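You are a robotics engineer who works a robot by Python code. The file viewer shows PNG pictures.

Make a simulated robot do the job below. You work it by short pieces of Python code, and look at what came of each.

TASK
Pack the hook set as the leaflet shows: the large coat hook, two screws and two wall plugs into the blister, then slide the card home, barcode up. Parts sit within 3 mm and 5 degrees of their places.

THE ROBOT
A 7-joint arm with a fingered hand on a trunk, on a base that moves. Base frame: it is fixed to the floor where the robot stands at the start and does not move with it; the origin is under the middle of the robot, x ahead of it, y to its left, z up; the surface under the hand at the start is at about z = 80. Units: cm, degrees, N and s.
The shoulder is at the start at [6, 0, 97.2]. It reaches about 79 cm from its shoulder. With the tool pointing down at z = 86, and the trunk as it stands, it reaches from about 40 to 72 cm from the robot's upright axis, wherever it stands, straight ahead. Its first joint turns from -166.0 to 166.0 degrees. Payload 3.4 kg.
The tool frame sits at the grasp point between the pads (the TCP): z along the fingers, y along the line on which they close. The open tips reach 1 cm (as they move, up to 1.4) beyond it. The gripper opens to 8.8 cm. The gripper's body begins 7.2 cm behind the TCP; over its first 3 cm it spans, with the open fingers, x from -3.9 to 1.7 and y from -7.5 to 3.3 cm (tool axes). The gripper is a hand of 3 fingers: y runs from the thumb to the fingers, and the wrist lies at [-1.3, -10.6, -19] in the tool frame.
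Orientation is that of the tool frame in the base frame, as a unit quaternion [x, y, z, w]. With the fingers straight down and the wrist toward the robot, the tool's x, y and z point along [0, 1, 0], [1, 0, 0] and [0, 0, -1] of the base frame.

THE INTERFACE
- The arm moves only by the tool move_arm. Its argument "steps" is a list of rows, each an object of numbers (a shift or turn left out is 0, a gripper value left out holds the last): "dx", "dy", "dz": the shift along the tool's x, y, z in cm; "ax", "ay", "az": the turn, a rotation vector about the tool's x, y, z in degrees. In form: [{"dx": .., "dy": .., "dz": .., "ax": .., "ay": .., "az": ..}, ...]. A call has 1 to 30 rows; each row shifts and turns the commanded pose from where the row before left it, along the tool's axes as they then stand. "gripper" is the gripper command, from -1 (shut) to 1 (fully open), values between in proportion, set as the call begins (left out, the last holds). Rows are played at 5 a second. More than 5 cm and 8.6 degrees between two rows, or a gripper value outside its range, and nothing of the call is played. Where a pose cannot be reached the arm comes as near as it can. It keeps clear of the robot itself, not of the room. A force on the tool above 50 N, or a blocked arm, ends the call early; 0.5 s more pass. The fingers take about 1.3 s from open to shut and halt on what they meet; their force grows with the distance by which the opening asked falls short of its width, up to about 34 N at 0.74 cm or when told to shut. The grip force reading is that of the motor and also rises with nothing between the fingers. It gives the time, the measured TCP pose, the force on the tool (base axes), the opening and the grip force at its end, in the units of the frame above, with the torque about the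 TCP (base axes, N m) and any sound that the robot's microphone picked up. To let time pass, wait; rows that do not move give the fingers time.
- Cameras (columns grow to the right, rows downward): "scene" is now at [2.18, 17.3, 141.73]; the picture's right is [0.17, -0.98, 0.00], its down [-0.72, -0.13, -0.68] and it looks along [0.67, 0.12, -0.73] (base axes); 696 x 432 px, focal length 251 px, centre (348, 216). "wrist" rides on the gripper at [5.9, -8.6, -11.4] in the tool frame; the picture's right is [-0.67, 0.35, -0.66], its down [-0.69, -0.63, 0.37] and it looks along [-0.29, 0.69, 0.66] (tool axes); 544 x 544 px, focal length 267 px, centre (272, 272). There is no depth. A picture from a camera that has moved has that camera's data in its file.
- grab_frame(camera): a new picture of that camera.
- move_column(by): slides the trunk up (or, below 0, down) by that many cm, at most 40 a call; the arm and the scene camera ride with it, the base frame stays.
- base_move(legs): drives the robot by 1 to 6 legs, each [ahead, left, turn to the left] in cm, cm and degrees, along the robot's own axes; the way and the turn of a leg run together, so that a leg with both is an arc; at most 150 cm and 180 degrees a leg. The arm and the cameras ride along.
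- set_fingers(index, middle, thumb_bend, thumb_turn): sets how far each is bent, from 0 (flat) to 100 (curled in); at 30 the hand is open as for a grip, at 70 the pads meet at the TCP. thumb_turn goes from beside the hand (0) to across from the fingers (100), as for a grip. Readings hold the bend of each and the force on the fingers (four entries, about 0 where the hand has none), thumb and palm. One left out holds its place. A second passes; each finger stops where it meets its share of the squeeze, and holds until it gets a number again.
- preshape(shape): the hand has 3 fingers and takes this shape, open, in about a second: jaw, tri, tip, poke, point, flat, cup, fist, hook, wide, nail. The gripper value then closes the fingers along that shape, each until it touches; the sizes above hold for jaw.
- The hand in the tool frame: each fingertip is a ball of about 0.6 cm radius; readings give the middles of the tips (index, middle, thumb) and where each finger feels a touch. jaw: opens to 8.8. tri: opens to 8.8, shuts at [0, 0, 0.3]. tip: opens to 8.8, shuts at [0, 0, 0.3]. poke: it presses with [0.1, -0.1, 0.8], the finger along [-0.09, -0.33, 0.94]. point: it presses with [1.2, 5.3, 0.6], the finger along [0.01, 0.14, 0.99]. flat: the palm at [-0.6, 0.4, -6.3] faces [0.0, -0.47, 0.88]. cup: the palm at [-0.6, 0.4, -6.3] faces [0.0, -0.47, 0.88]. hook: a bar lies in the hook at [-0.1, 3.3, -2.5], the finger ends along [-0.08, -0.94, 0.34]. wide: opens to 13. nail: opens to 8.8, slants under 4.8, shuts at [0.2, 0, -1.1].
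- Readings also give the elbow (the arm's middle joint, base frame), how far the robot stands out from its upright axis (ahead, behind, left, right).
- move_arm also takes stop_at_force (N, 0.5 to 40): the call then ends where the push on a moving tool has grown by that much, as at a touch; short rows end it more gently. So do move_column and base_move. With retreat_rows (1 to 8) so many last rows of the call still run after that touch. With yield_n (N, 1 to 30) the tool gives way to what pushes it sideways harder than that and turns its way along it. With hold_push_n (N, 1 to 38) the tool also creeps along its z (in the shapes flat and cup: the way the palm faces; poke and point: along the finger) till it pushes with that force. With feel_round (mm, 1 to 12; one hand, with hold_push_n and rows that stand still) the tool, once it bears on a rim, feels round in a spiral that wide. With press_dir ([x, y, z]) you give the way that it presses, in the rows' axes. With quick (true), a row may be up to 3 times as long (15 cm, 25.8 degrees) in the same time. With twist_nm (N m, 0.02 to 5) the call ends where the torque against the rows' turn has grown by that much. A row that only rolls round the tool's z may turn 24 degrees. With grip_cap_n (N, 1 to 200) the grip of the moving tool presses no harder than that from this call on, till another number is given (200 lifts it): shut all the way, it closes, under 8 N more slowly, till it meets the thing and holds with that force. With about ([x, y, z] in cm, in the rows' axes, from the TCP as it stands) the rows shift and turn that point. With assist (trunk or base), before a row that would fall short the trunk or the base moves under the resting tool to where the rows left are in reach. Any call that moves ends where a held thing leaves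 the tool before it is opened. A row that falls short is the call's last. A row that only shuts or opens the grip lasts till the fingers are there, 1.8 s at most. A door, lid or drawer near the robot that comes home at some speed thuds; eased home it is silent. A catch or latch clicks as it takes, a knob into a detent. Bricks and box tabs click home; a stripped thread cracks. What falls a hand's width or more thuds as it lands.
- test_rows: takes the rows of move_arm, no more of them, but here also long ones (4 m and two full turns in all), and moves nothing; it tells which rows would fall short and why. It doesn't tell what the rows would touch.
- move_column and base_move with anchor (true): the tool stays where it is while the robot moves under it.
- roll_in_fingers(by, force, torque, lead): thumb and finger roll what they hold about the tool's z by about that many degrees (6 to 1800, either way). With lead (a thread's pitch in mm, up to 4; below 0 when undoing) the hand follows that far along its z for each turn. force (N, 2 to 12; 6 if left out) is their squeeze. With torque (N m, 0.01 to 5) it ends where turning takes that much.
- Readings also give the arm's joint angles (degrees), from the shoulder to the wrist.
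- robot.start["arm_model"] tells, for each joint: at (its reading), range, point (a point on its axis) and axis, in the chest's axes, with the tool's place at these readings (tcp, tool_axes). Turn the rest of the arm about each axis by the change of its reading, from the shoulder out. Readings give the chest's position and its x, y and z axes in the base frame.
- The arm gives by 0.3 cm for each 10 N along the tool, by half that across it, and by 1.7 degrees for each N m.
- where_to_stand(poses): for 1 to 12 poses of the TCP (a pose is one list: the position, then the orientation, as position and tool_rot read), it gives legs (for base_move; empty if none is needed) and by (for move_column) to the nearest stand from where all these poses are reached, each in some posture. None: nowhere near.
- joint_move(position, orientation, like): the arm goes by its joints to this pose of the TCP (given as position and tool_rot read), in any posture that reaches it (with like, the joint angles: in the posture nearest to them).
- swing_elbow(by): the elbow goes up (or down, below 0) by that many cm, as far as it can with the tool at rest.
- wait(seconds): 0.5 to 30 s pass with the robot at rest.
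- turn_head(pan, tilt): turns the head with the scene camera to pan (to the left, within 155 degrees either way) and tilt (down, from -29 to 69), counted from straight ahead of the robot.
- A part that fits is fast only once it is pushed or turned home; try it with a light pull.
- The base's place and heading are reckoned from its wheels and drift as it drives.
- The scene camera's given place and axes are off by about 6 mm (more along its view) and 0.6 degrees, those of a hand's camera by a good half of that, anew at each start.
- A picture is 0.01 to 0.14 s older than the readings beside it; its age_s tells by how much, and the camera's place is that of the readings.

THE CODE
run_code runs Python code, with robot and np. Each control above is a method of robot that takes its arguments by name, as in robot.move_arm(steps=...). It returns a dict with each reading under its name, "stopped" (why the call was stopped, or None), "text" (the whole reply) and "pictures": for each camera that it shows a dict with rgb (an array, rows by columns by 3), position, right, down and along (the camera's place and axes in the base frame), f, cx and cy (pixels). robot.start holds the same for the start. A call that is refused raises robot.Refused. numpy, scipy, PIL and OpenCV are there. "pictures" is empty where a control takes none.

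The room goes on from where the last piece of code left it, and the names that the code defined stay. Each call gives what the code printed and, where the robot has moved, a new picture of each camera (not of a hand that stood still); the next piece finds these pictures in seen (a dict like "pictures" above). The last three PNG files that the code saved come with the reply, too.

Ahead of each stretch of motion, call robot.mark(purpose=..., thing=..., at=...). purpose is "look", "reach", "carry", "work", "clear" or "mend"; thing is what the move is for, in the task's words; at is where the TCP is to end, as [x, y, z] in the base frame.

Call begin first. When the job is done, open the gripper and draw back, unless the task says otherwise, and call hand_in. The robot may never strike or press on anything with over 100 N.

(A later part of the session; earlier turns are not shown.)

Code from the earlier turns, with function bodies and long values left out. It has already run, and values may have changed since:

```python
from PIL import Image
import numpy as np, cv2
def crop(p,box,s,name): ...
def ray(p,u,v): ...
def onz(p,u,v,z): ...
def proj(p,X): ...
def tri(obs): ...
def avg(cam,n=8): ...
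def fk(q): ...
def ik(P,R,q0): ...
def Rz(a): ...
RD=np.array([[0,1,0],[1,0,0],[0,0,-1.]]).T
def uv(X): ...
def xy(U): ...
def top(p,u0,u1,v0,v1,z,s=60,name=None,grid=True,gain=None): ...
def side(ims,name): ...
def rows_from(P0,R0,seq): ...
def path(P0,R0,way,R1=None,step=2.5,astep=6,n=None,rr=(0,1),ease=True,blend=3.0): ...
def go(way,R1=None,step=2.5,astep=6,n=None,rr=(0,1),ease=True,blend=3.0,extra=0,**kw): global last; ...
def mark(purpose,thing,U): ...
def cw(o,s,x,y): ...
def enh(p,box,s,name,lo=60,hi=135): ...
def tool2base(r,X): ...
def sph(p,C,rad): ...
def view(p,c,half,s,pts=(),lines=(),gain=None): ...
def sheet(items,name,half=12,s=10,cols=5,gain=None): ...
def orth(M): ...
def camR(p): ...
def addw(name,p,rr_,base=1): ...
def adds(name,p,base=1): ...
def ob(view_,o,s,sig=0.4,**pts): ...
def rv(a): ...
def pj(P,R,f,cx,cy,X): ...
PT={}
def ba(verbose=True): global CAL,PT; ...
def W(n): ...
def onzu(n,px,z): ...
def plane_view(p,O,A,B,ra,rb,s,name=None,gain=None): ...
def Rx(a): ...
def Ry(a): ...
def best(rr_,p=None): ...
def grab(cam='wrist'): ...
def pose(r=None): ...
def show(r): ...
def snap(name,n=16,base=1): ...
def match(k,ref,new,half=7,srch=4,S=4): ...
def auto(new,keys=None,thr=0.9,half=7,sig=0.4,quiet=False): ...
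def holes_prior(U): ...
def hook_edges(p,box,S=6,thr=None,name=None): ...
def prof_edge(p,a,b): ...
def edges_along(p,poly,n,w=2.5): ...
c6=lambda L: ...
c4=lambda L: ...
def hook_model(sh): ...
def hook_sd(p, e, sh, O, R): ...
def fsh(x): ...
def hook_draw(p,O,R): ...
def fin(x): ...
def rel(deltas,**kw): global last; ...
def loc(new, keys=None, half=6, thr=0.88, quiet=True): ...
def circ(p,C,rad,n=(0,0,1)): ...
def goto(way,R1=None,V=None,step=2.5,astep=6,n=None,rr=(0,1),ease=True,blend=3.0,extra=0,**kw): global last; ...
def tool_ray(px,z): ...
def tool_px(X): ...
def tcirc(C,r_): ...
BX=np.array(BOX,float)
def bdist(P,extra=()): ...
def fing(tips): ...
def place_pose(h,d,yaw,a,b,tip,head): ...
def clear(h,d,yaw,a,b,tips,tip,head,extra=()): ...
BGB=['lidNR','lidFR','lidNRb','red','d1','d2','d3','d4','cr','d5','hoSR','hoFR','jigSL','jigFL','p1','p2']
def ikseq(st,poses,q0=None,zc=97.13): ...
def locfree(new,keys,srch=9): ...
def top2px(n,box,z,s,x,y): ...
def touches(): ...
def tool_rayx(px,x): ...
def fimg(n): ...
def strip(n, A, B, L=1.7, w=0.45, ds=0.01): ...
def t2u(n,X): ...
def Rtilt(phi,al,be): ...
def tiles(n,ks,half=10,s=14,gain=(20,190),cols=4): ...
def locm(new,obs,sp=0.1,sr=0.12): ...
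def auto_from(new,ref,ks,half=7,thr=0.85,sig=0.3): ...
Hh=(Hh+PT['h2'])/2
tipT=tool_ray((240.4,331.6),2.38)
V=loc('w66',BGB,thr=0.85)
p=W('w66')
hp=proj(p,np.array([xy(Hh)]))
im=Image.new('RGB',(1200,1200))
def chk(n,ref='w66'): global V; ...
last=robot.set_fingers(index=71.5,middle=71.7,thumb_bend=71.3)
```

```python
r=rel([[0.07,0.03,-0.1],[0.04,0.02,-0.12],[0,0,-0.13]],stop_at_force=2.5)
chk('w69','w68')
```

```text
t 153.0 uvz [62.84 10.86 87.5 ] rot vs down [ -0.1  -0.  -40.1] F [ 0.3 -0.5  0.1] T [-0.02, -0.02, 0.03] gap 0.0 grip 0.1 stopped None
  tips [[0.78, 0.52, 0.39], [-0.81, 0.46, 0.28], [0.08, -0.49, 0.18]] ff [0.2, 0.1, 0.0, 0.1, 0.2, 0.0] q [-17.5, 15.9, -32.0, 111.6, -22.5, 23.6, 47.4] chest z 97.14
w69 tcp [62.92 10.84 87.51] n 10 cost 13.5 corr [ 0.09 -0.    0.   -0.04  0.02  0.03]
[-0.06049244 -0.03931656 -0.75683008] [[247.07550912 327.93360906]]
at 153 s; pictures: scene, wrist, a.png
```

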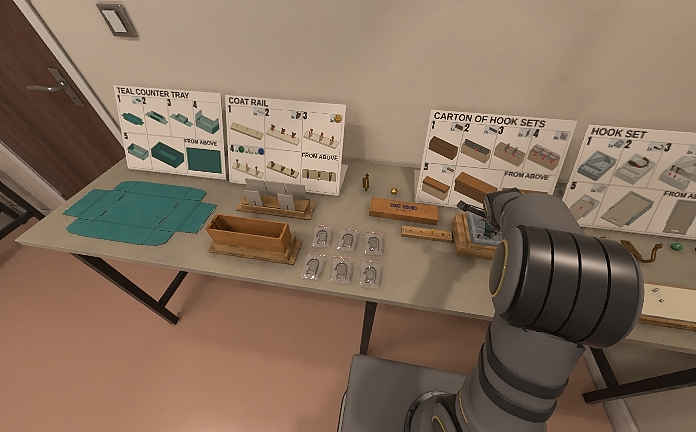

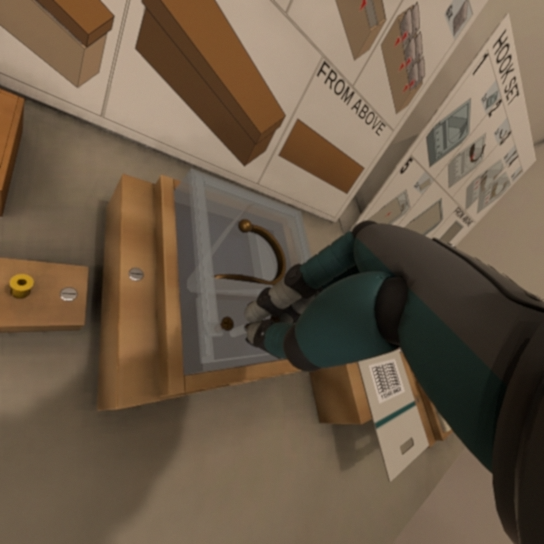

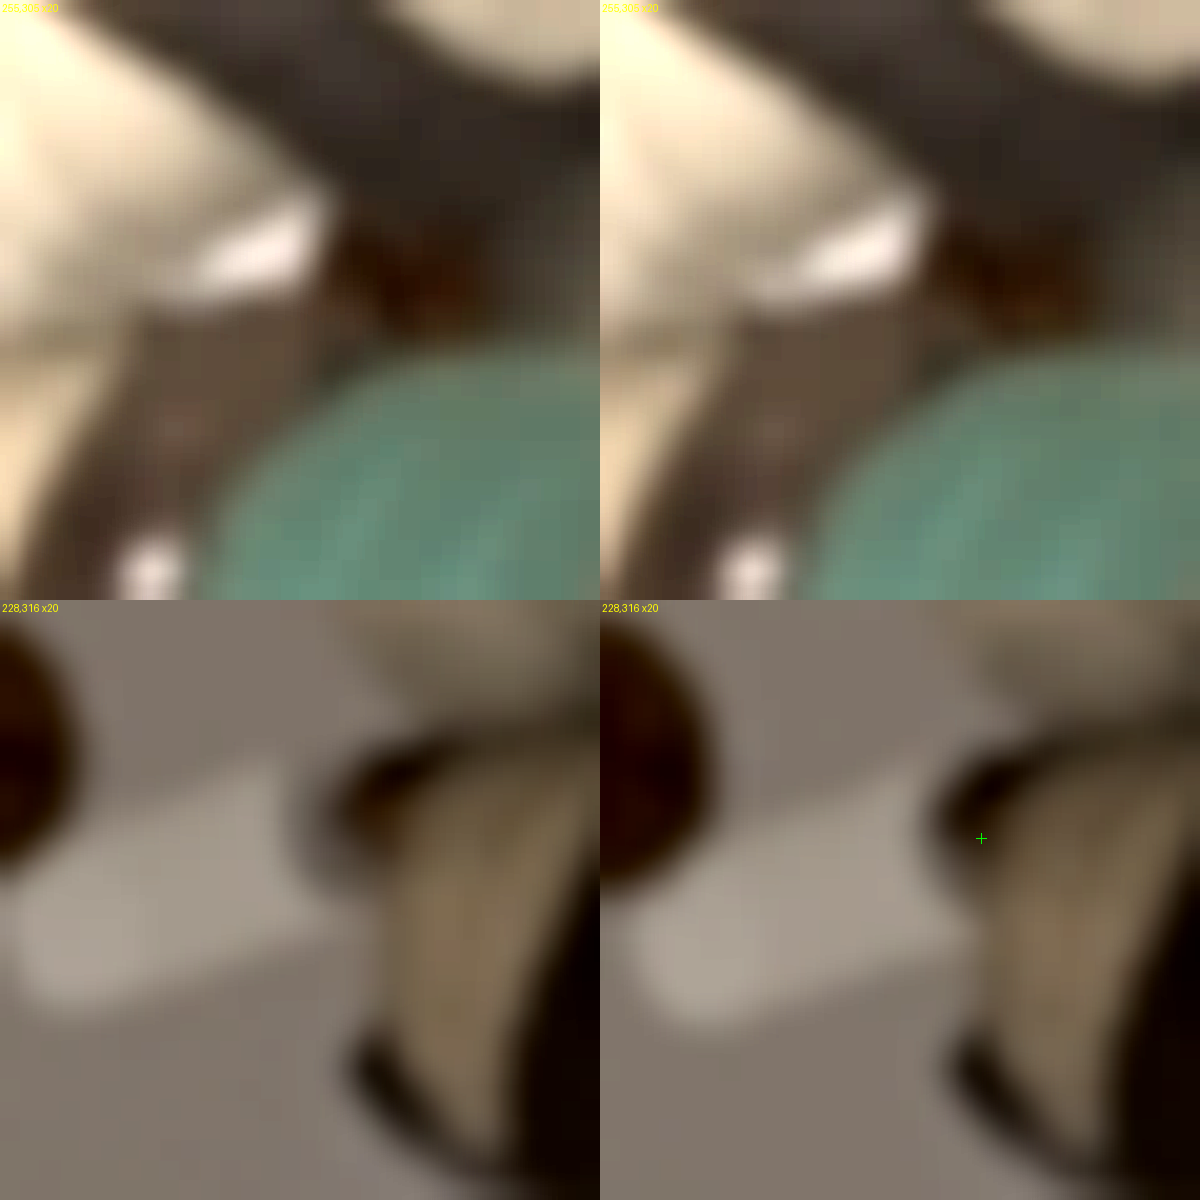

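```python
r=rel([[0.04,0.03,-0.1],[0.02,0.02,-0.1],[0,0,-0.08]],stop_at_force=2.0)
chk('w70','w69')
```

```text
t 154.1 uvz [63.04 10.95 87.15] rot vs down [ -0.1   0.1 -40.2] F [-0.4 -0.1  0.4] T [-0.03, -0.02, -0.01] gap 0.0 grip 0.4 stopped None
  tips [[0.78, 0.52, 0.39], [-0.81, 0.46, 0.28], [0.08, -0.49, 0.18]] ff [0.2, 0.2, 0.0, 0.1, 0.3, 0.0] q [-17.5, 16.7, -31.9, 111.4, -22.4, 23.1, 47.7] chest z 97.14
  >> touch: [-, -, [-0.02, 0.1, 0.15]]
w70 tcp [63.08 10.89 87.16] n 10 cost 12.9 corr [ 0.06 -0.05  0.01 -0.04  0.01  0.05]
[ 0.10067726  0.0131268  -1.09976751] [[251.60075267 329.37667328]]
at 154 s; pictures: scene, wrist, a.png
```

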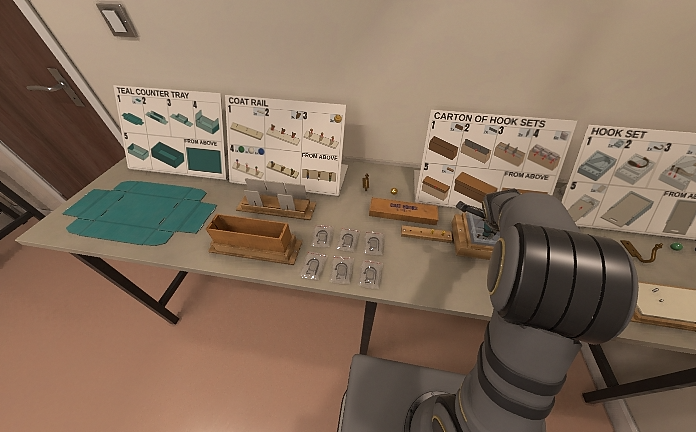

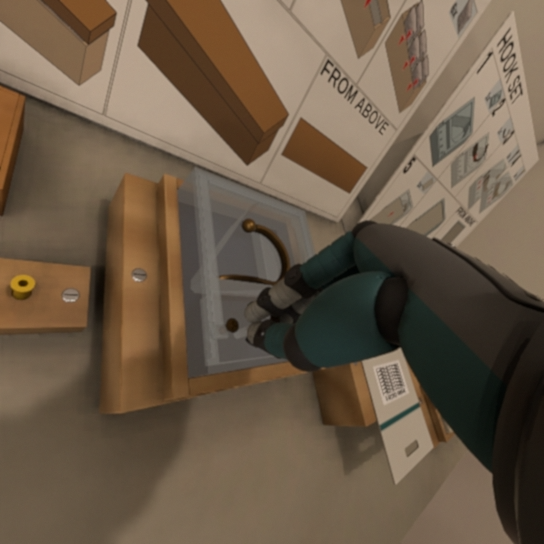

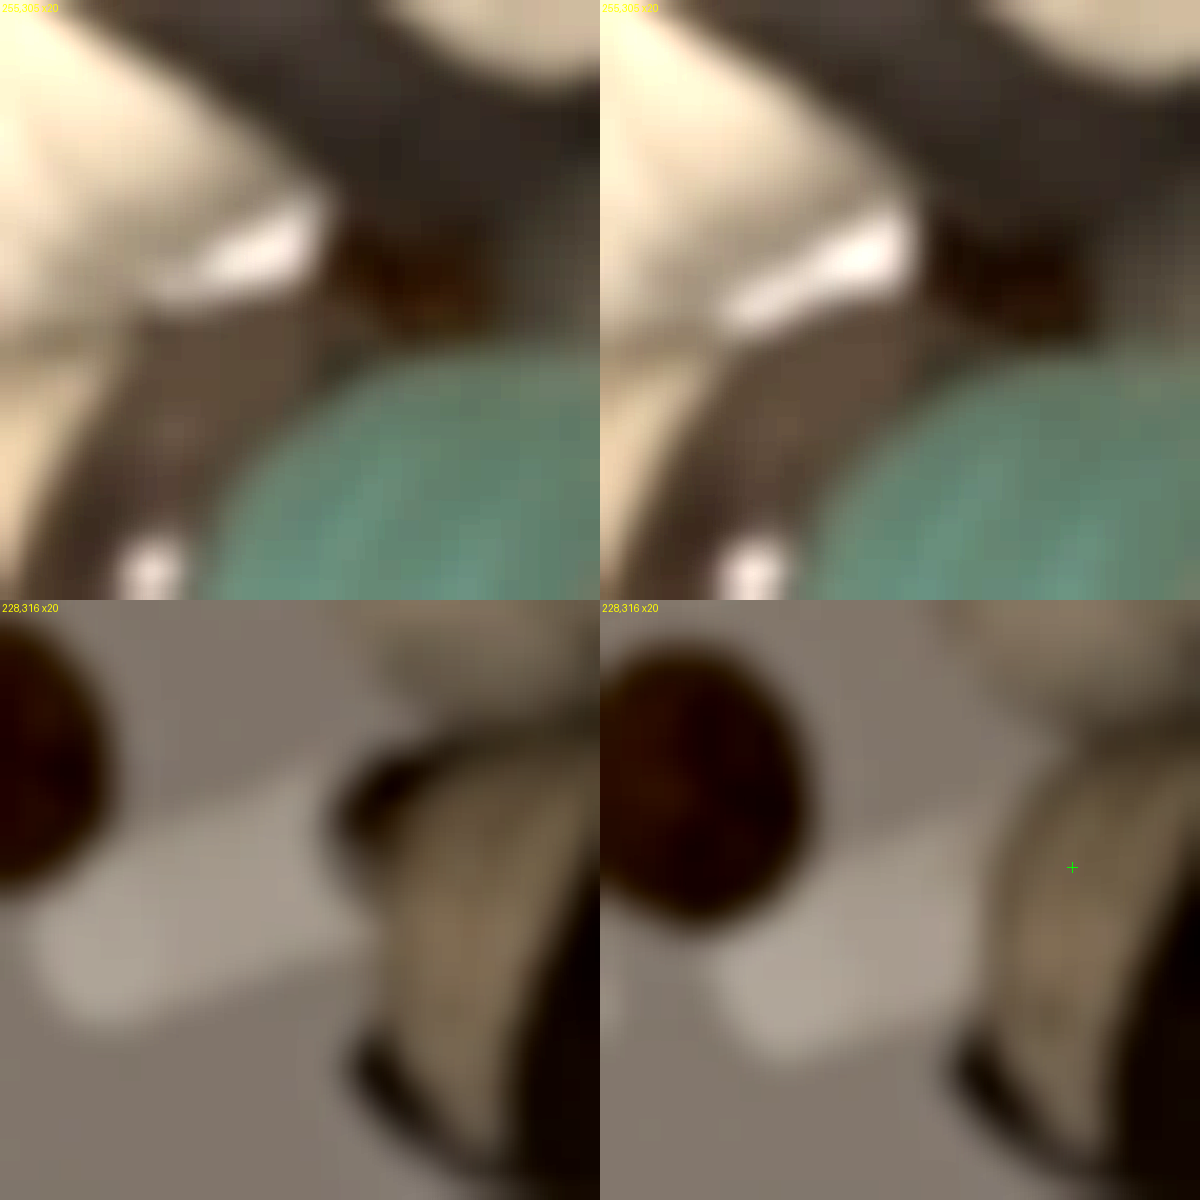

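```python
def clr(P,R,tips,extra=()):
    F,rad=fing(tips);return (bdist(P+F@R.T,extra)-rad).reshape(3,-1).min(1).round(2)
print(BX)
for dz in (0,0.2,0.4):
  for tips in ([[0.78,0.52,0.39],[-0.81,0.46,0.28],[0.08,-0.49,0.18]],[[0.78,0.52,0.39],[-0.77,1.3,0.35],[0,-0.71,0.28]],[[0.75,0.8,0.39],[-0.77,1.1,0.35],[0,-0.9,0.28]]):
    print(dz,tips,clr(V['tcp']+[0,0,dz],V['Rt'],tips))
```

```text
[[[60.   61.42]
  [ 5.   14.6 ]
  [84.   87.25]]

 [[64.77 72.  ]
  [ 5.   14.6 ]
  [84.   87.25]]

 [[60.   72.  ]
  [13.91 14.65]
  [84.   87.25]]

 [[60.   72.  ]
  [ 4.95  5.7 ]
  [84.   87.25]]

 [[63.   72.  ]
  [13.75 14.65]
  [87.4  87.7 ]]

 [[62.45 63.  ]
  [13.75 14.65]
  [87.55 87.92]]

 [[61.6  72.  ]
  [14.3  14.65]
  [87.   87.6 ]]

 [[63.   72.  ]
  [ 4.95  5.85]
  [87.4  87.7 ]]

 [[62.45 63.  ]
  [ 4.95  5.85]
  [87.55 87.92]]

 [[61.6  72.  ]
  [ 4.95  5.3 ]
  [87.   87.6 ]]

 [[60.   72.  ]
  [ 5.   14.6 ]
  [80.   85.94]]]
0 [[0.78, 0.52, 0.39], [-0.81, 0.46, 0.28], [0.08, -0.49, 0.18]] [-0.09  0.37  0.32]
0 [[0.78, 0.52, 0.39], [-0.77, 1.3, 0.35], [0, -0.71, 0.28]] [-0.09  0.29  0.08]
0 [[0.75, 0.8, 0.39], [-0.77, 1.1, 0.35], [0, -0.9, 0.28]] [-0.26  0.29 -0.04]
0.2 [[0.78, 0.52, 0.39], [-0.81, 0.46, 0.28], [0.08, -0.49, 0.18]] [0.   0.57 0.42]
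0.2 [[0.78, 0.52, 0.39], [-0.77, 1.3, 0.35], [0, -0.71, 0.28]] [0.   0.38 0.18]
0.2 [[0.75, 0.8, 0.39], [-0.77, 1.1, 0.35], [0, -0.9, 0.28]] [-0.17  0.49  0.06]
0.4 [[0.78, 0.52, 0.39], [-0.81, 0.46, 0.28], [0.08, -0.49, 0.18]] [0.09 0.77 0.53]
0.4 [[0.78, 0.52, 0.39], [-0.77, 1.3, 0.35], [0, -0.71, 0.28]] [0.09 0.47 0.3 ]
0.4 [[0.75, 0.8, 0.39], [-0.77, 1.1, 0.35], [0, -0.9, 0.28]] [-0.08  0.61  0.2 ]
at 154 s; pictures: none, as the robot has not moved
```

```python
mark('clear','screw',[62.95,11.15,89.5])
last=robot.set_fingers(middle=63.5,thumb_bend=69.2);show(last);print(last['bend'])
r=rel([[-0.08,0.12,0.08],[-0.04,0.12,0.12]],stop_at_force=2.5)
snap('w71',20);V=loc('w71',BGB,thr=0.85)
p=W('w71');hp=proj(p,np.array([xy([Hh[0],Hh[1],z]) for z in (85.88,86.9)]))
view(p,(255,325),30,16,gain=(0,150),pts=hp).save('a.png')
```

```text
t 155.5 uvz [63.04 10.95 87.15] rot vs down [ -0.1   0.1 -40.2] F [-0.6  0.3  0.9] T [0.03, 0.0, -0.02] gap 0.04 grip 0.6 stopped None
  tips [[0.78, 0.52, 0.39], [-0.79, 0.76, 0.31], [-0.03, -0.85, 0.28]] ff [0.2, 0.1, 0.1, 0.0, 0.3, 0.0] q [-17.5, 16.7, -31.9, 111.4, -22.4, 23.1, 47.7] chest z 97.14
  >> mean force: [-0.11, -0.03, 0.2]
[66.0, 69.0, 70.0, 100.0]
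t 156.8 uvz [62.9  11.23 87.39] rot vs down [ -0.1   0.  -40.1] F [ 0.3  0.3 -0.1] T [0.01, 0.01, 0.0] gap 0.0 grip 0.0 stopped None
  tips [[0.78, 0.52, 0.39], [-0.94, 1.3, 0.33], [-0.12, -0.78, 0.26]] ff [0.0, 0.0, 0.0, 0.0, 0.1, 0.0] q [-18.4, 15.9, -32.3, 111.8, -23.1, 23.6, 48.5] chest z 97.14
w71 tcp [62.93 11.17 87.42] n 10 cost 12.7 corr [ 0.05 -0.05  0.02 -0.03  0.01  0.02]
at 157 s; pictures: scene, wrist, a.png
```

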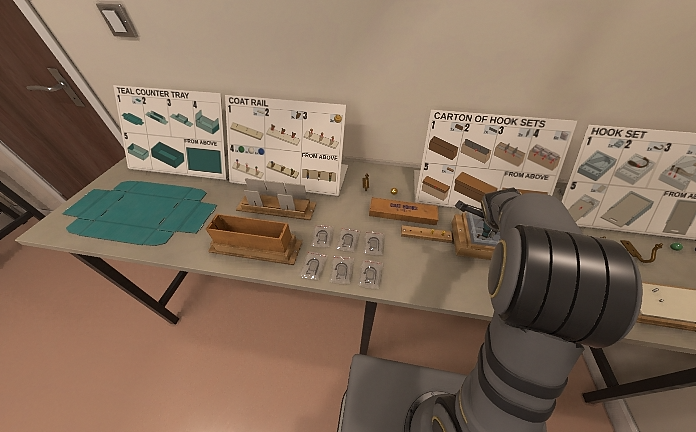

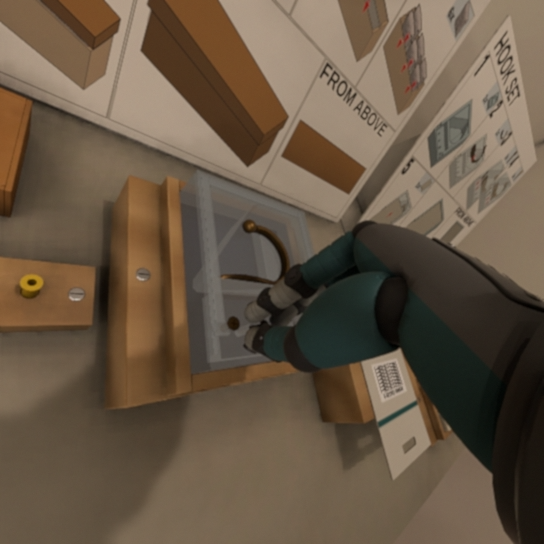

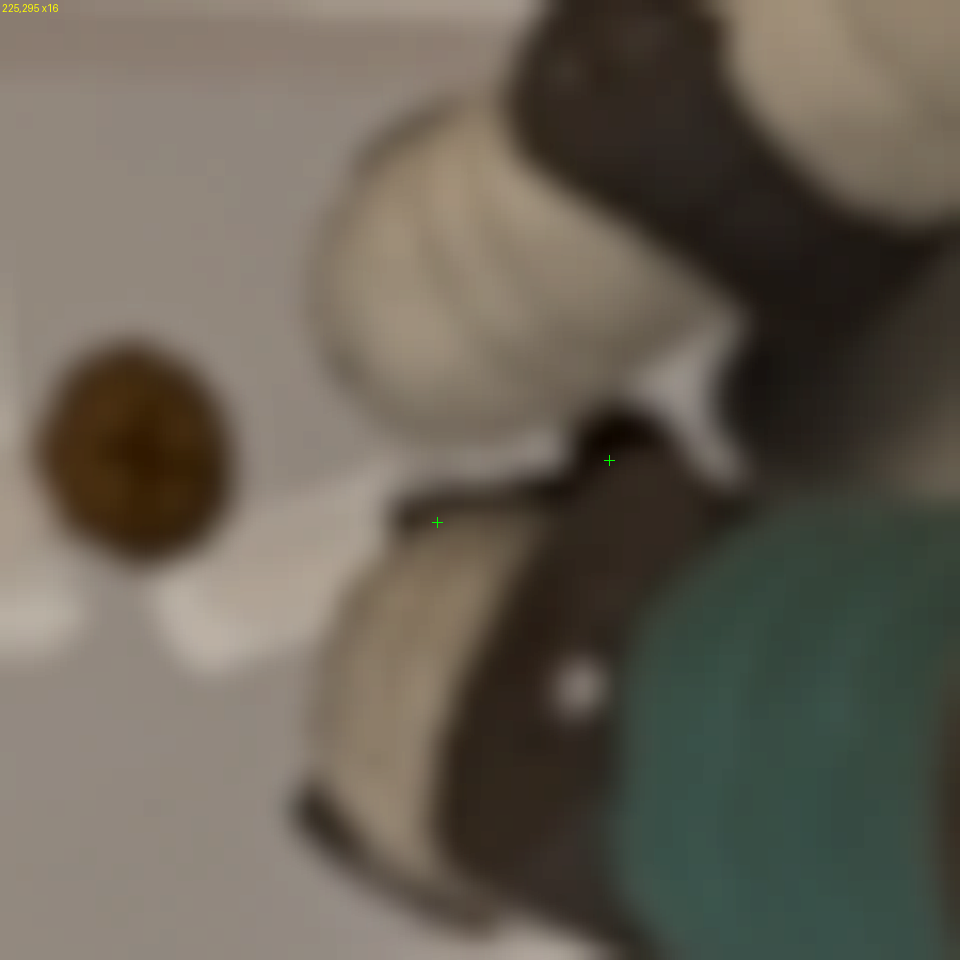

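```python
r=rel([[0,0,0.35],[0,0,0.6],[0,0,0.8],[0,0,0.7]])
snap('w72',20);V=loc('w72',BGB,thr=0.85)
p=W('w72');hp=proj(p,np.array([xy([PT[k][0],PT[k][1],z]) for z in (85.88,86.9) for k in ('h1','h2')]))
view(p,(228,335),36,13,gain=(0,190),pts=hp).save('a.png')
```

```text
t 158.0 uvz [62.85 11.35 89.74] rot vs down [ -0.2  -0.  -40.2] F [ 0.8 -0.6  0.3] T [0.0, -0.02, 0.01] gap 0.0 grip 0.0 stopped None
  tips [[0.78, 0.52, 0.39], [-0.94, 1.39, 0.45], [-0.12, -0.78, 0.26]] ff [0.0, 0.0, 0.1, 0.0, 0.1, 0.0] q [-18.4, 13.1, -31.9, 110.2, -22.8, 27.7, 46.7] chest z 97.14
w72 tcp [62.89 11.25 89.78] n 13 cost 37.1 corr [ 0.07 -0.09  0.04 -0.04  0.    0.07]
at 158 s; pictures: scene, wrist, a.png
```

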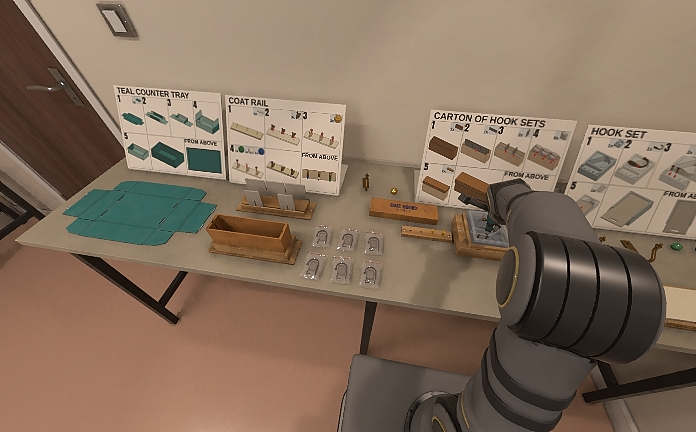

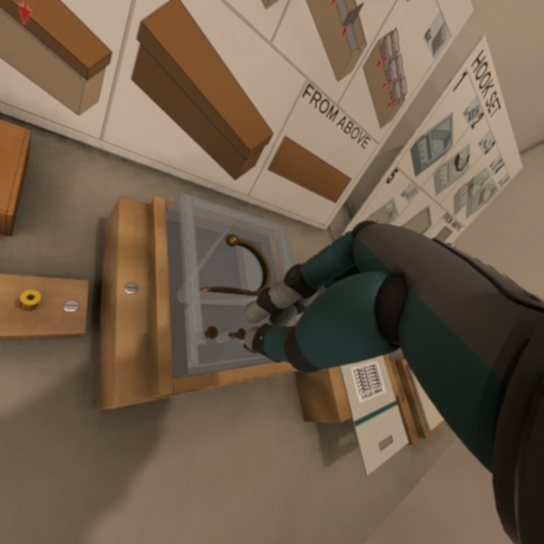

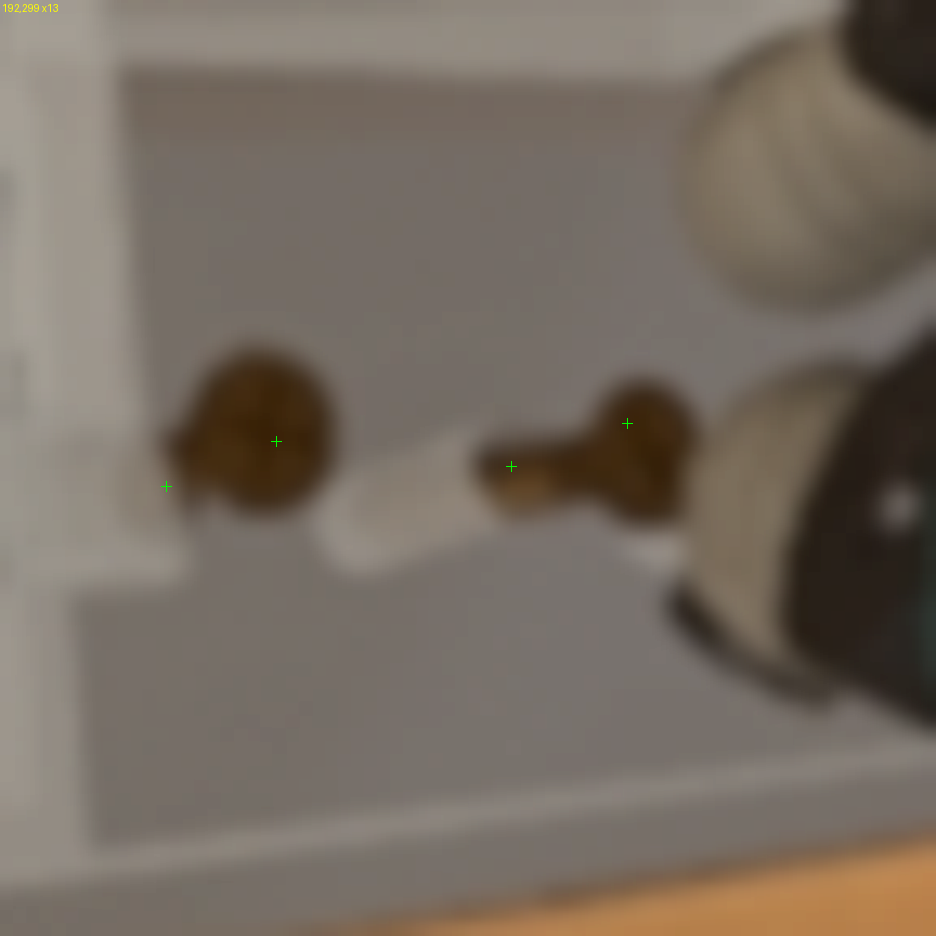

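```python
view(W('w62'),(275,320),50,10,gain=(0,170),pts=tool_px(np.array([[0.78,0.52,0.39],[-0.76,0.57,0.44],[-0.01,-0.71,0.28]]))).save('a.png')
for px in [(266,301),(268,303),(293,281),(297,285)]: print(px,[tool_rayx(px,x).round(2).tolist() for x in (0.6,0.8)])
for px in [(262,336),(297,347)]: print(px,[tool_rayx(px,x).round(2).tolist() for x in (0,0.2)])
```

```text
(266, 301) [[0.6, 1.34, -0.04], [0.8, 0.98, -0.46]]
(268, 303) [[0.6, 1.04, -0.39], [0.8, 0.69, -0.79]]
(293, 281) [[0.6, 2.14, -1.92], [0.8, 1.76, -2.27]]
(297, 285) [[0.6, 1.54, -2.47], [0.8, 1.18, -2.8]]
(262, 336) [[-0.0, -0.81, -0.32], [0.2, -1.06, -0.68]]
(297, 347) [[0.0, -2.17, -3.41], [0.2, -2.37, -3.67]]
at 158 s; pictures: a.png
```

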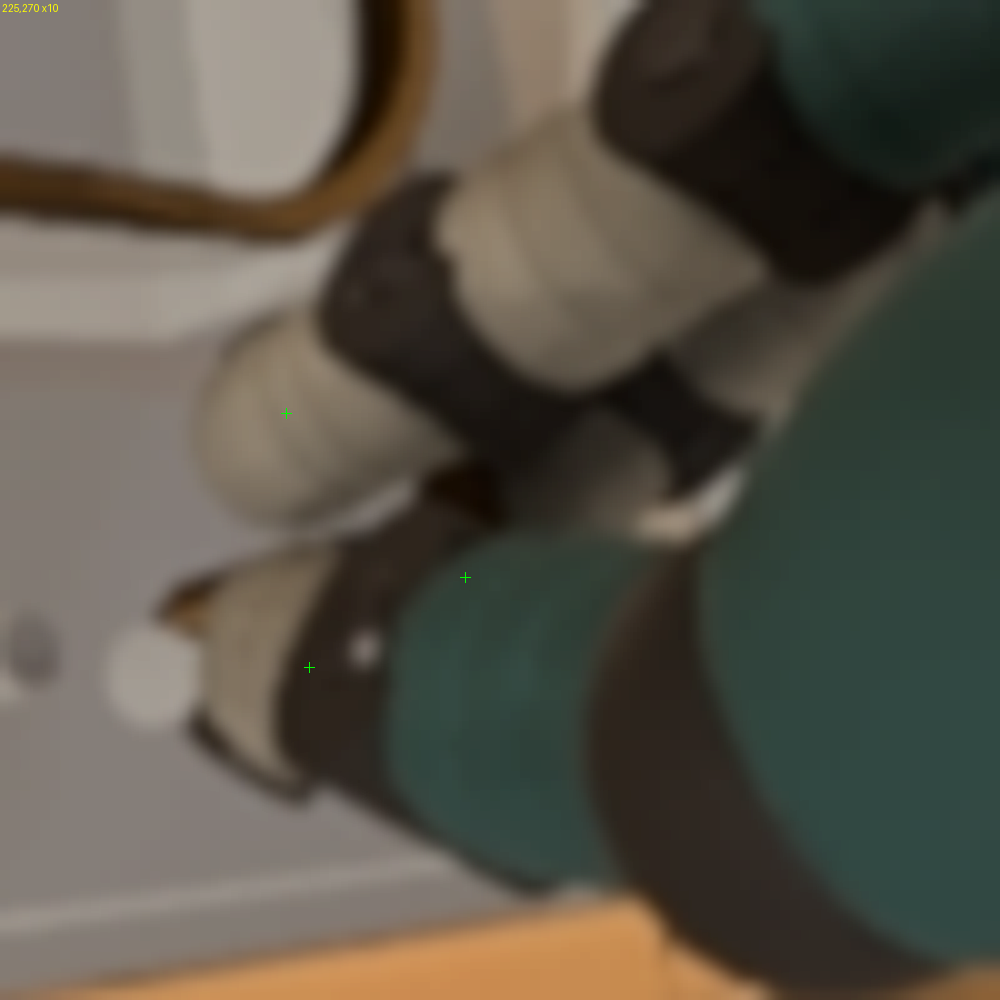

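```python
def fing2(tips):
    out=[];rad=[]
    for i,tp in enumerate(tips):
        sg=1 if i<2 else -1
        sl=np.radians(20 if i<2 else -24);dv=np.array([0,np.sin(sl),-np.cos(sl)])
        for s_ in np.linspace(0,1.6,9): out.append(np.array(tp)+dv*s_);rad.append(0.58 if s_<0.8 else (0.66 if i<2 else 0.74))
        for sx in (-1,1): out.append(np.array(tp)+[0.42*sx,0.3*sg,0.55]);rad.append(0.05)
    return np.array(out),np.array(rad)
tipsP=[[0.75,0.68,0.36],[-0.75,0.68,0.38],[0,-0.68,0.25]]
def clrP(h,d,yaw,a,b,tips=tipsP,tip=(0,0.2,2.45),head=(0,0.2,-0.15)):
    out=[]
    for dd in np.linspace(-0.6,d,6):
        P,R=place_pose(h,dd,yaw,a,b,tip,head);F,rad=fing2(tips)
        out.append((bdist(P+F@R.T)-rad).reshape(3,-1).min(1))
    return np.min(out,0)
for h in ('h3','h4'):
  for d in (0.6,0.9):
    res=[]
    for a in (0,-3,-6):
        best_=max(((clrP(PT[h],d,y,a,b).min(),y,b) for y in range(-90,91,4) for b in (-3,0,3)))
        print(h,d,a,np.round(best_,2),clrP(PT[h],d,best_[1],a,best_[2]).round(2))
for y in range(-60,61,10): print(y,clrP(PT['h3'],0.9,y,0,0).round(2),clrP(PT['h4'],0.8,y,0,0).round(2),clrP(PT['h4'],0.8,y,-6,0).round(2))
```

```text
h3 0.6 0 [ 0.4 -2.   3. ] [0.41 0.45 0.4 ]
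h3 0.6 -3 [0.4 2.  3. ] [0.43 0.41 0.4 ]
h3 0.6 -6 [0.4 2.  3. ] [0.4  0.42 0.4 ]
h3 0.9 0 [ 0.33 90.   -3.  ] [0.33 0.35 0.61]
h3 0.9 -3 [  0.33 -90.    -3.  ] [0.35 0.33 0.55]
h3 0.9 -6 [  0.34 -90.    -3.  ] [0.35 0.34 0.48]
h4 0.6 0 [-0.1 26.  -3. ] [ 0.84 -0.1  -0.06]
h4 0.6 -3 [-2.0e-02  2.6e+01 -3.0e+00] [ 0.76 -0.02  0.02]
h4 0.6 -6 [ 0.06 26.   -3.  ] [0.69 0.06 0.12]
h4 0.9 0 [-0.12 26.   -3.  ] [ 0.54 -0.1  -0.12]
h4 0.9 -3 [-0.04 26.   -3.  ] [ 0.47 -0.02 -0.04]
h4 0.9 -6 [ 0.04 26.   -3.  ] [0.39 0.06 0.04]
-60 [0.1  0.51 0.57] [ 0.04 -0.66  0.64] [ 0.1  -0.5   0.58]
-50 [0.09 0.51 0.42] [ 0.1  -0.58  0.5 ] [ 0.1  -0.5   0.44]
-40 [0.11 0.51 0.3 ] [ 0.12 -0.58  0.39] [ 0.12 -0.43  0.33]
-30 [0.15 0.51 0.21] [ 0.17 -0.58  0.3 ] [ 0.15 -0.42  0.25]
-20 [0.2  0.51 0.15] [ 0.24 -0.56  0.24] [ 0.22 -0.37  0.2 ]
-10 [0.27 0.48 0.12] [ 0.33 -0.49  0.21] [ 0.28 -0.31  0.18]
0 [0.37 0.36 0.1 ] [ 0.42 -0.38  0.2 ] [ 0.36 -0.23  0.19]
10 [0.49 0.26 0.12] [ 0.53 -0.29  0.13] [ 0.48 -0.12  0.22]
20 [0.53 0.19 0.15] [ 0.63 -0.18 -0.06] [ 0.48 -0.01  0.13]
30 [0.53 0.14 0.21] [ 0.63 -0.04 -0.26] [ 0.48  0.12 -0.07]
40 [0.53 0.1  0.3 ] [ 0.63  0.1  -0.46] [ 0.48  0.12 -0.27]
50 [0.53 0.08 0.42] [ 0.63  0.1  -0.63] [ 0.49  0.1  -0.43]
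60 [0.53 0.1  0.57] [ 0.63  0.1  -0.65] [ 0.49  0.1  -0.51]
at 158 s; pictures: none, as the robot has not moved
```

```python
R3=Rz(-30)@RD
G=PT['p1']-0.2*R3[:,1];G[2]=82.7
mark('reach','wall plug',G)
r=goto([[63.6,15,90.2],[G[0],G[1]-0.3,87.5],[G[0],G[1],84.3]],R3,V=V,step=1.5,blend=3,gripper=-0.62,grip_cap_n=4)
snap('w73',16)
BGP=['hoSL','hoFL','hoNL','o1','o2','p1','p2','jigSL','hoSR','hoFR','red','d1','d2','d3','d4','cr','d5','jigFL']
V=loc('w73',BGP,thr=0.85)
p=W('w73');hp=proj(p,np.array([xy([PT['p1'][0],PT['p1'][1],z]) for z in (81.45,82.84)]))
print(V['Rt'].T@(PT['p1']-V['tcp']))
view(p,(250,328),36,13,gain=(0,190),pts=hp).save('a.png')
```

```text
t 160.7 uvz [65.86 24.44 84.41] rot vs down [ -0.2   0.1 -30. ] F [-0.   0.6  0. ] T [-0.02, 0.01, 0.03] gap 1.44 grip 0.0 stopped None
  tips [[0.75, 1.43, 0.31], [-0.66, 1.53, 0.45], [-0.03, -1.52, 0.3]] ff [0.0, 0.1, 0.0, 0.1, 0.1, 0.0] q [-31.6, 22.6, -28.2, 108.8, -29.5, 24.1, 62.5] chest z 97.14
w73 tcp [65.84 24.44 84.4 ] n 12 cost 5.1 corr [-0.01 -0.   -0.   -0.02 -0.07 -0.04]
[-0.1112518   0.37101249  1.56668235]
at 161 s; pictures: scene, wrist, a.png
```

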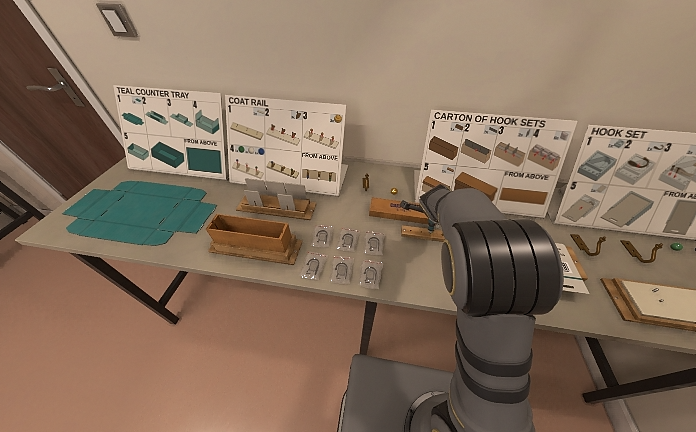

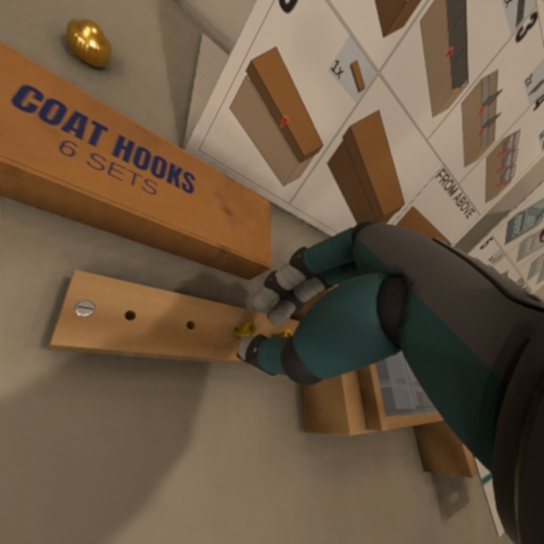

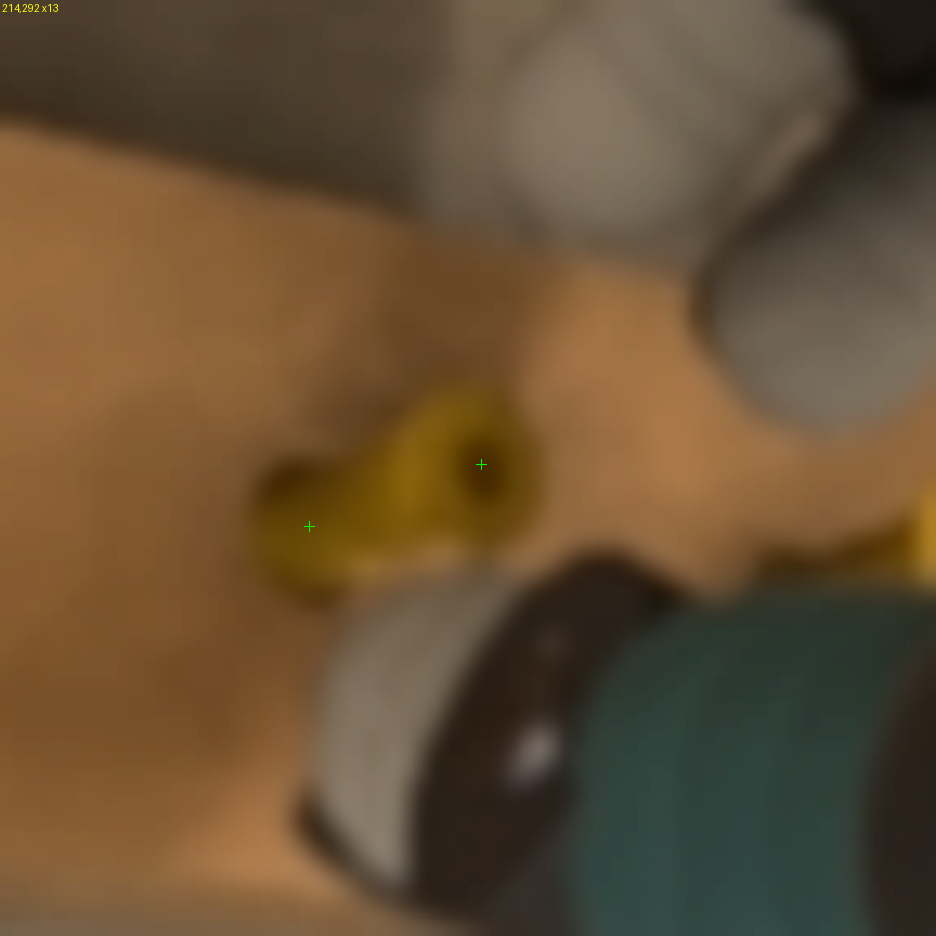

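```python
r=rel([[-0.02,-0.05,-0.35],[-0.02,-0.04,-0.4],[0,0,-0.4],[0,0,-0.3],[0,0,-0.18]],stop_at_force=1.8)
snap('w74',16);V=loc('w74',[k for k in BGP if k!='p1'],thr=0.85)
p=W('w74');hp=proj(p,np.array([xy([PT['p1'][0],PT['p1'][1],z]) for z in (81.45,82.84)]))
print(V['Rt'].T@(PT['p1']-V['tcp']))
view(p,(260,324),36,13,gain=(0,190),pts=hp).save('a.png')
```

```text
t 162.1 uvz [65.85 24.23 82.7 ] rot vs down [ -0.3   0.2 -30. ] F [-0.3 -0.1 -0.6] T [0.02, 0.01, 0.0] gap 1.44 grip 0.1 stopped None
  tips [[0.75, 1.43, 0.31], [-0.66, 1.53, 0.45], [-0.03, -1.52, 0.3]] ff [0.0, 0.0, 0.0, 0.0, 0.1, 0.1] q [-31.8, 25.1, -28.8, 109.5, -30.0, 21.1, 64.0] chest z 97.14
w74 tcp [65.87 24.19 82.68] n 12 cost 7.4 corr [ 0.03 -0.03 -0.03 -0.03 -0.07 -0.03]
[ 0.08422486  0.22182727 -0.16182134]
at 162 s; pictures: scene, wrist, a.png
```

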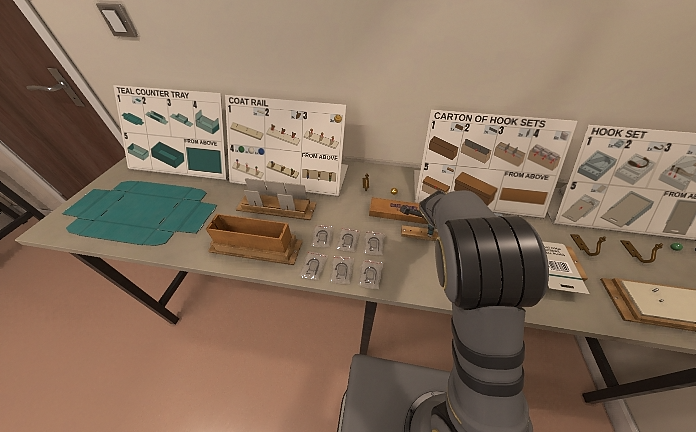

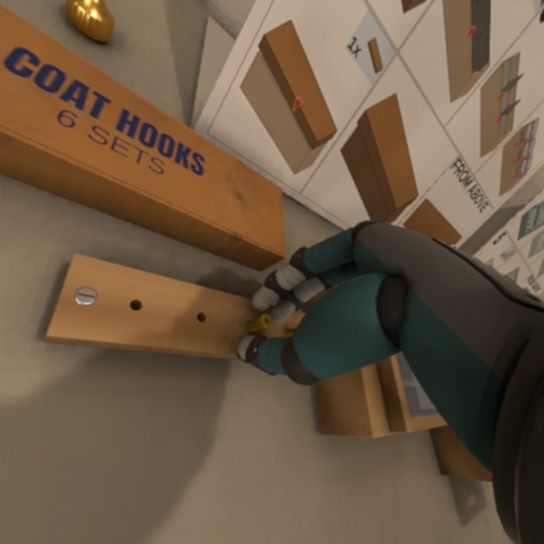

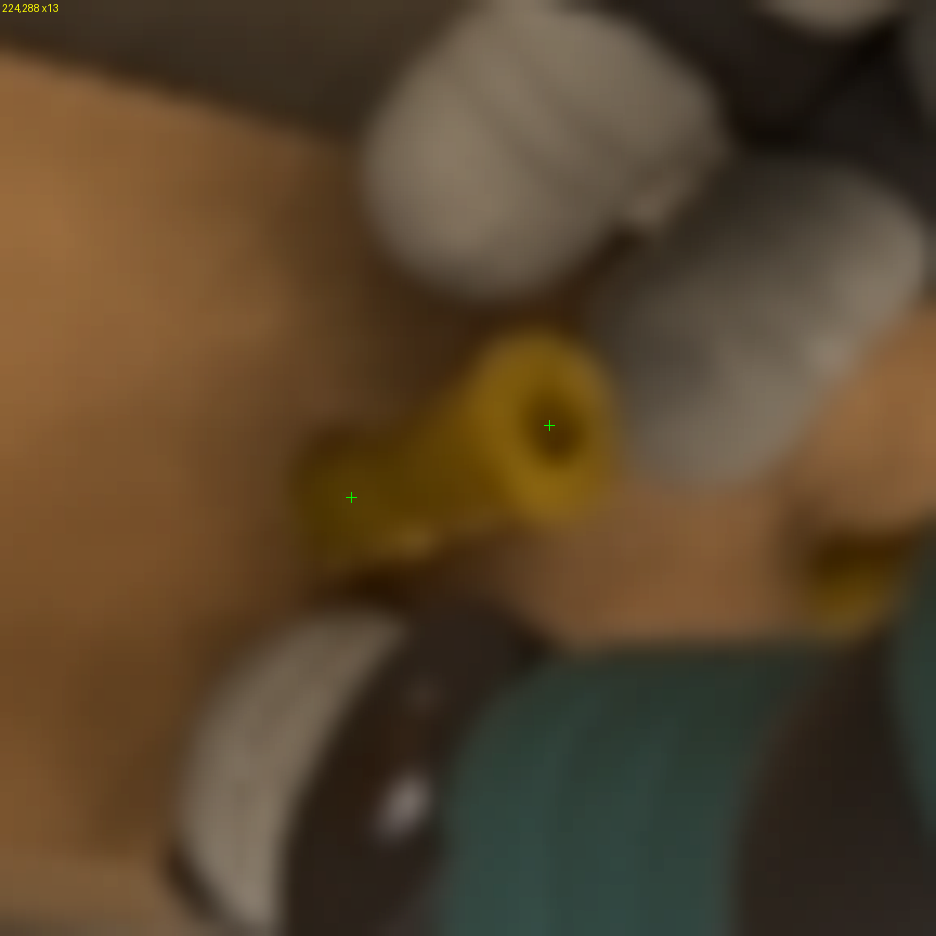

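```python
r=rel([[0.02,0.04,0],[0,0,0],[0,0,0],[0,0,0]],gripper=-1,grip_cap_n=3.5)
snap('w75',16);V=loc('w75',[k for k in BGP if k!='p1'],thr=0.85)
p=W('w75');hp=proj(p,np.array([xy([PT['p1'][0],PT['p1'][1],z]) for z in (81.45,82.84)]))
print(V['Rt'].T@(PT['p1']-V['tcp']),last['bend'])
view(p,(260,324),30,16,gain=(0,170),pts=hp).save('a.png')
```

```text
t 163.5 uvz [65.84 24.24 82.72] rot vs down [ -0.3   0.2 -30. ] F [0.2 0.2 0.2] T [-0.01, -0.01, 0.0] gap 0.0 grip 3.0 stopped None
  tips [[0.65, 0.5, 0.4], [-0.77, 0.27, 0.28], [-0.04, -0.37, 0.35]] ff [2.5, 2.1, 0.1, 0.0, 2.7, 0.1] q [-31.8, 25.1, -28.8, 109.5, -30.0, 21.1, 64.0] chest z 97.14
  >> mean force: [-0.33, 0.19, 0.22]
  >> touch: [[0.35, 0.53, 0.02], [-0.32, 0.51, -0.06], [0.05, 0.15, 0.17]]
w75 tcp [65.86 24.2  82.69] n 12 cost 7.0 corr [ 0.03 -0.03 -0.02 -0.02 -0.08 -0.03]
[ 0.07874811  0.2377378  -0.14377597] [68.0, 71.0, 70.0, 100.0]
at 163 s; pictures: scene, wrist, a.png
```

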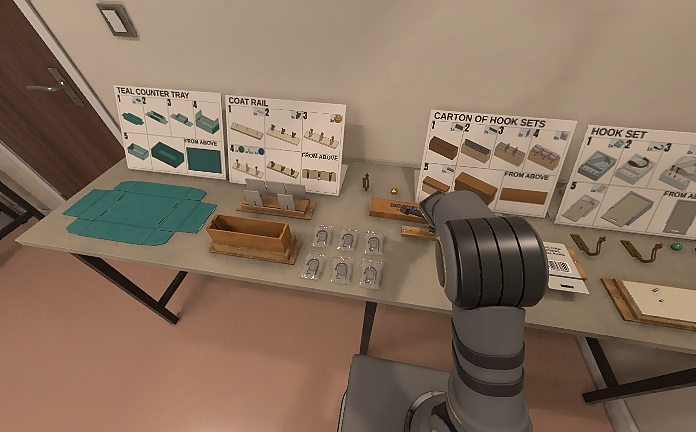

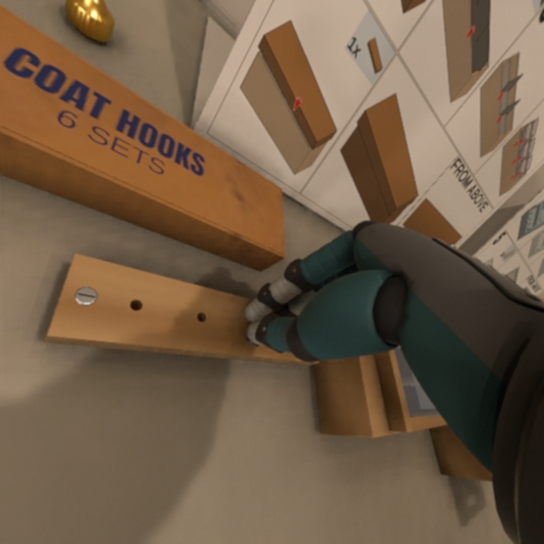

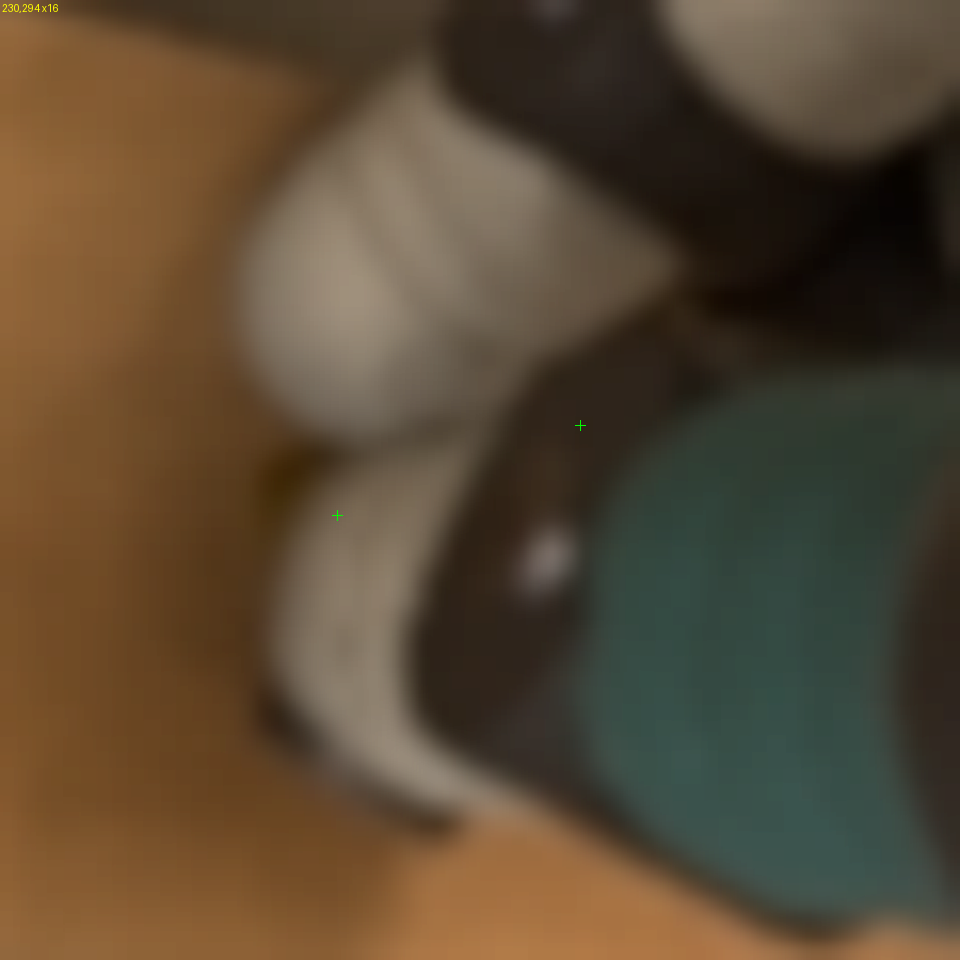

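```python
last=robot.set_fingers(index=69.3,middle=69.5,thumb_bend=69.3);show(last);print(last['bend'])
snap('w76',16)
p=W('w76')
view(p,(260,324),30,16,gain=(0,170),pts=hp).save('a.png')
```

```text
t 164.5 uvz [65.85 24.23 82.71] rot vs down [ -0.3   0.2 -30. ] F [ 0.5 -1.2  0.3] T [0.01, -0.03, 0.02] gap 0.0 grip 0.9 stopped None
  tips [[0.74, 0.71, 0.43], [-0.77, 0.27, 0.32], [-0.01, -0.44, 0.35]] ff [0.7, 0.7, 0.0, 0.1, 0.2, 0.1] q [-31.8, 25.1, -28.8, 109.5, -30.0, 21.1, 64.0] chest z 97.14
  >> mean force: [-0.2, 0.02, 0.06]
  >> touch: [[0.36, 0.63, 0.27], [-0.31, 0.48, 0.05], -]
[67.0, 71.0, 70.0, 100.0]
at 165 s; pictures: scene, wrist, a.png
```

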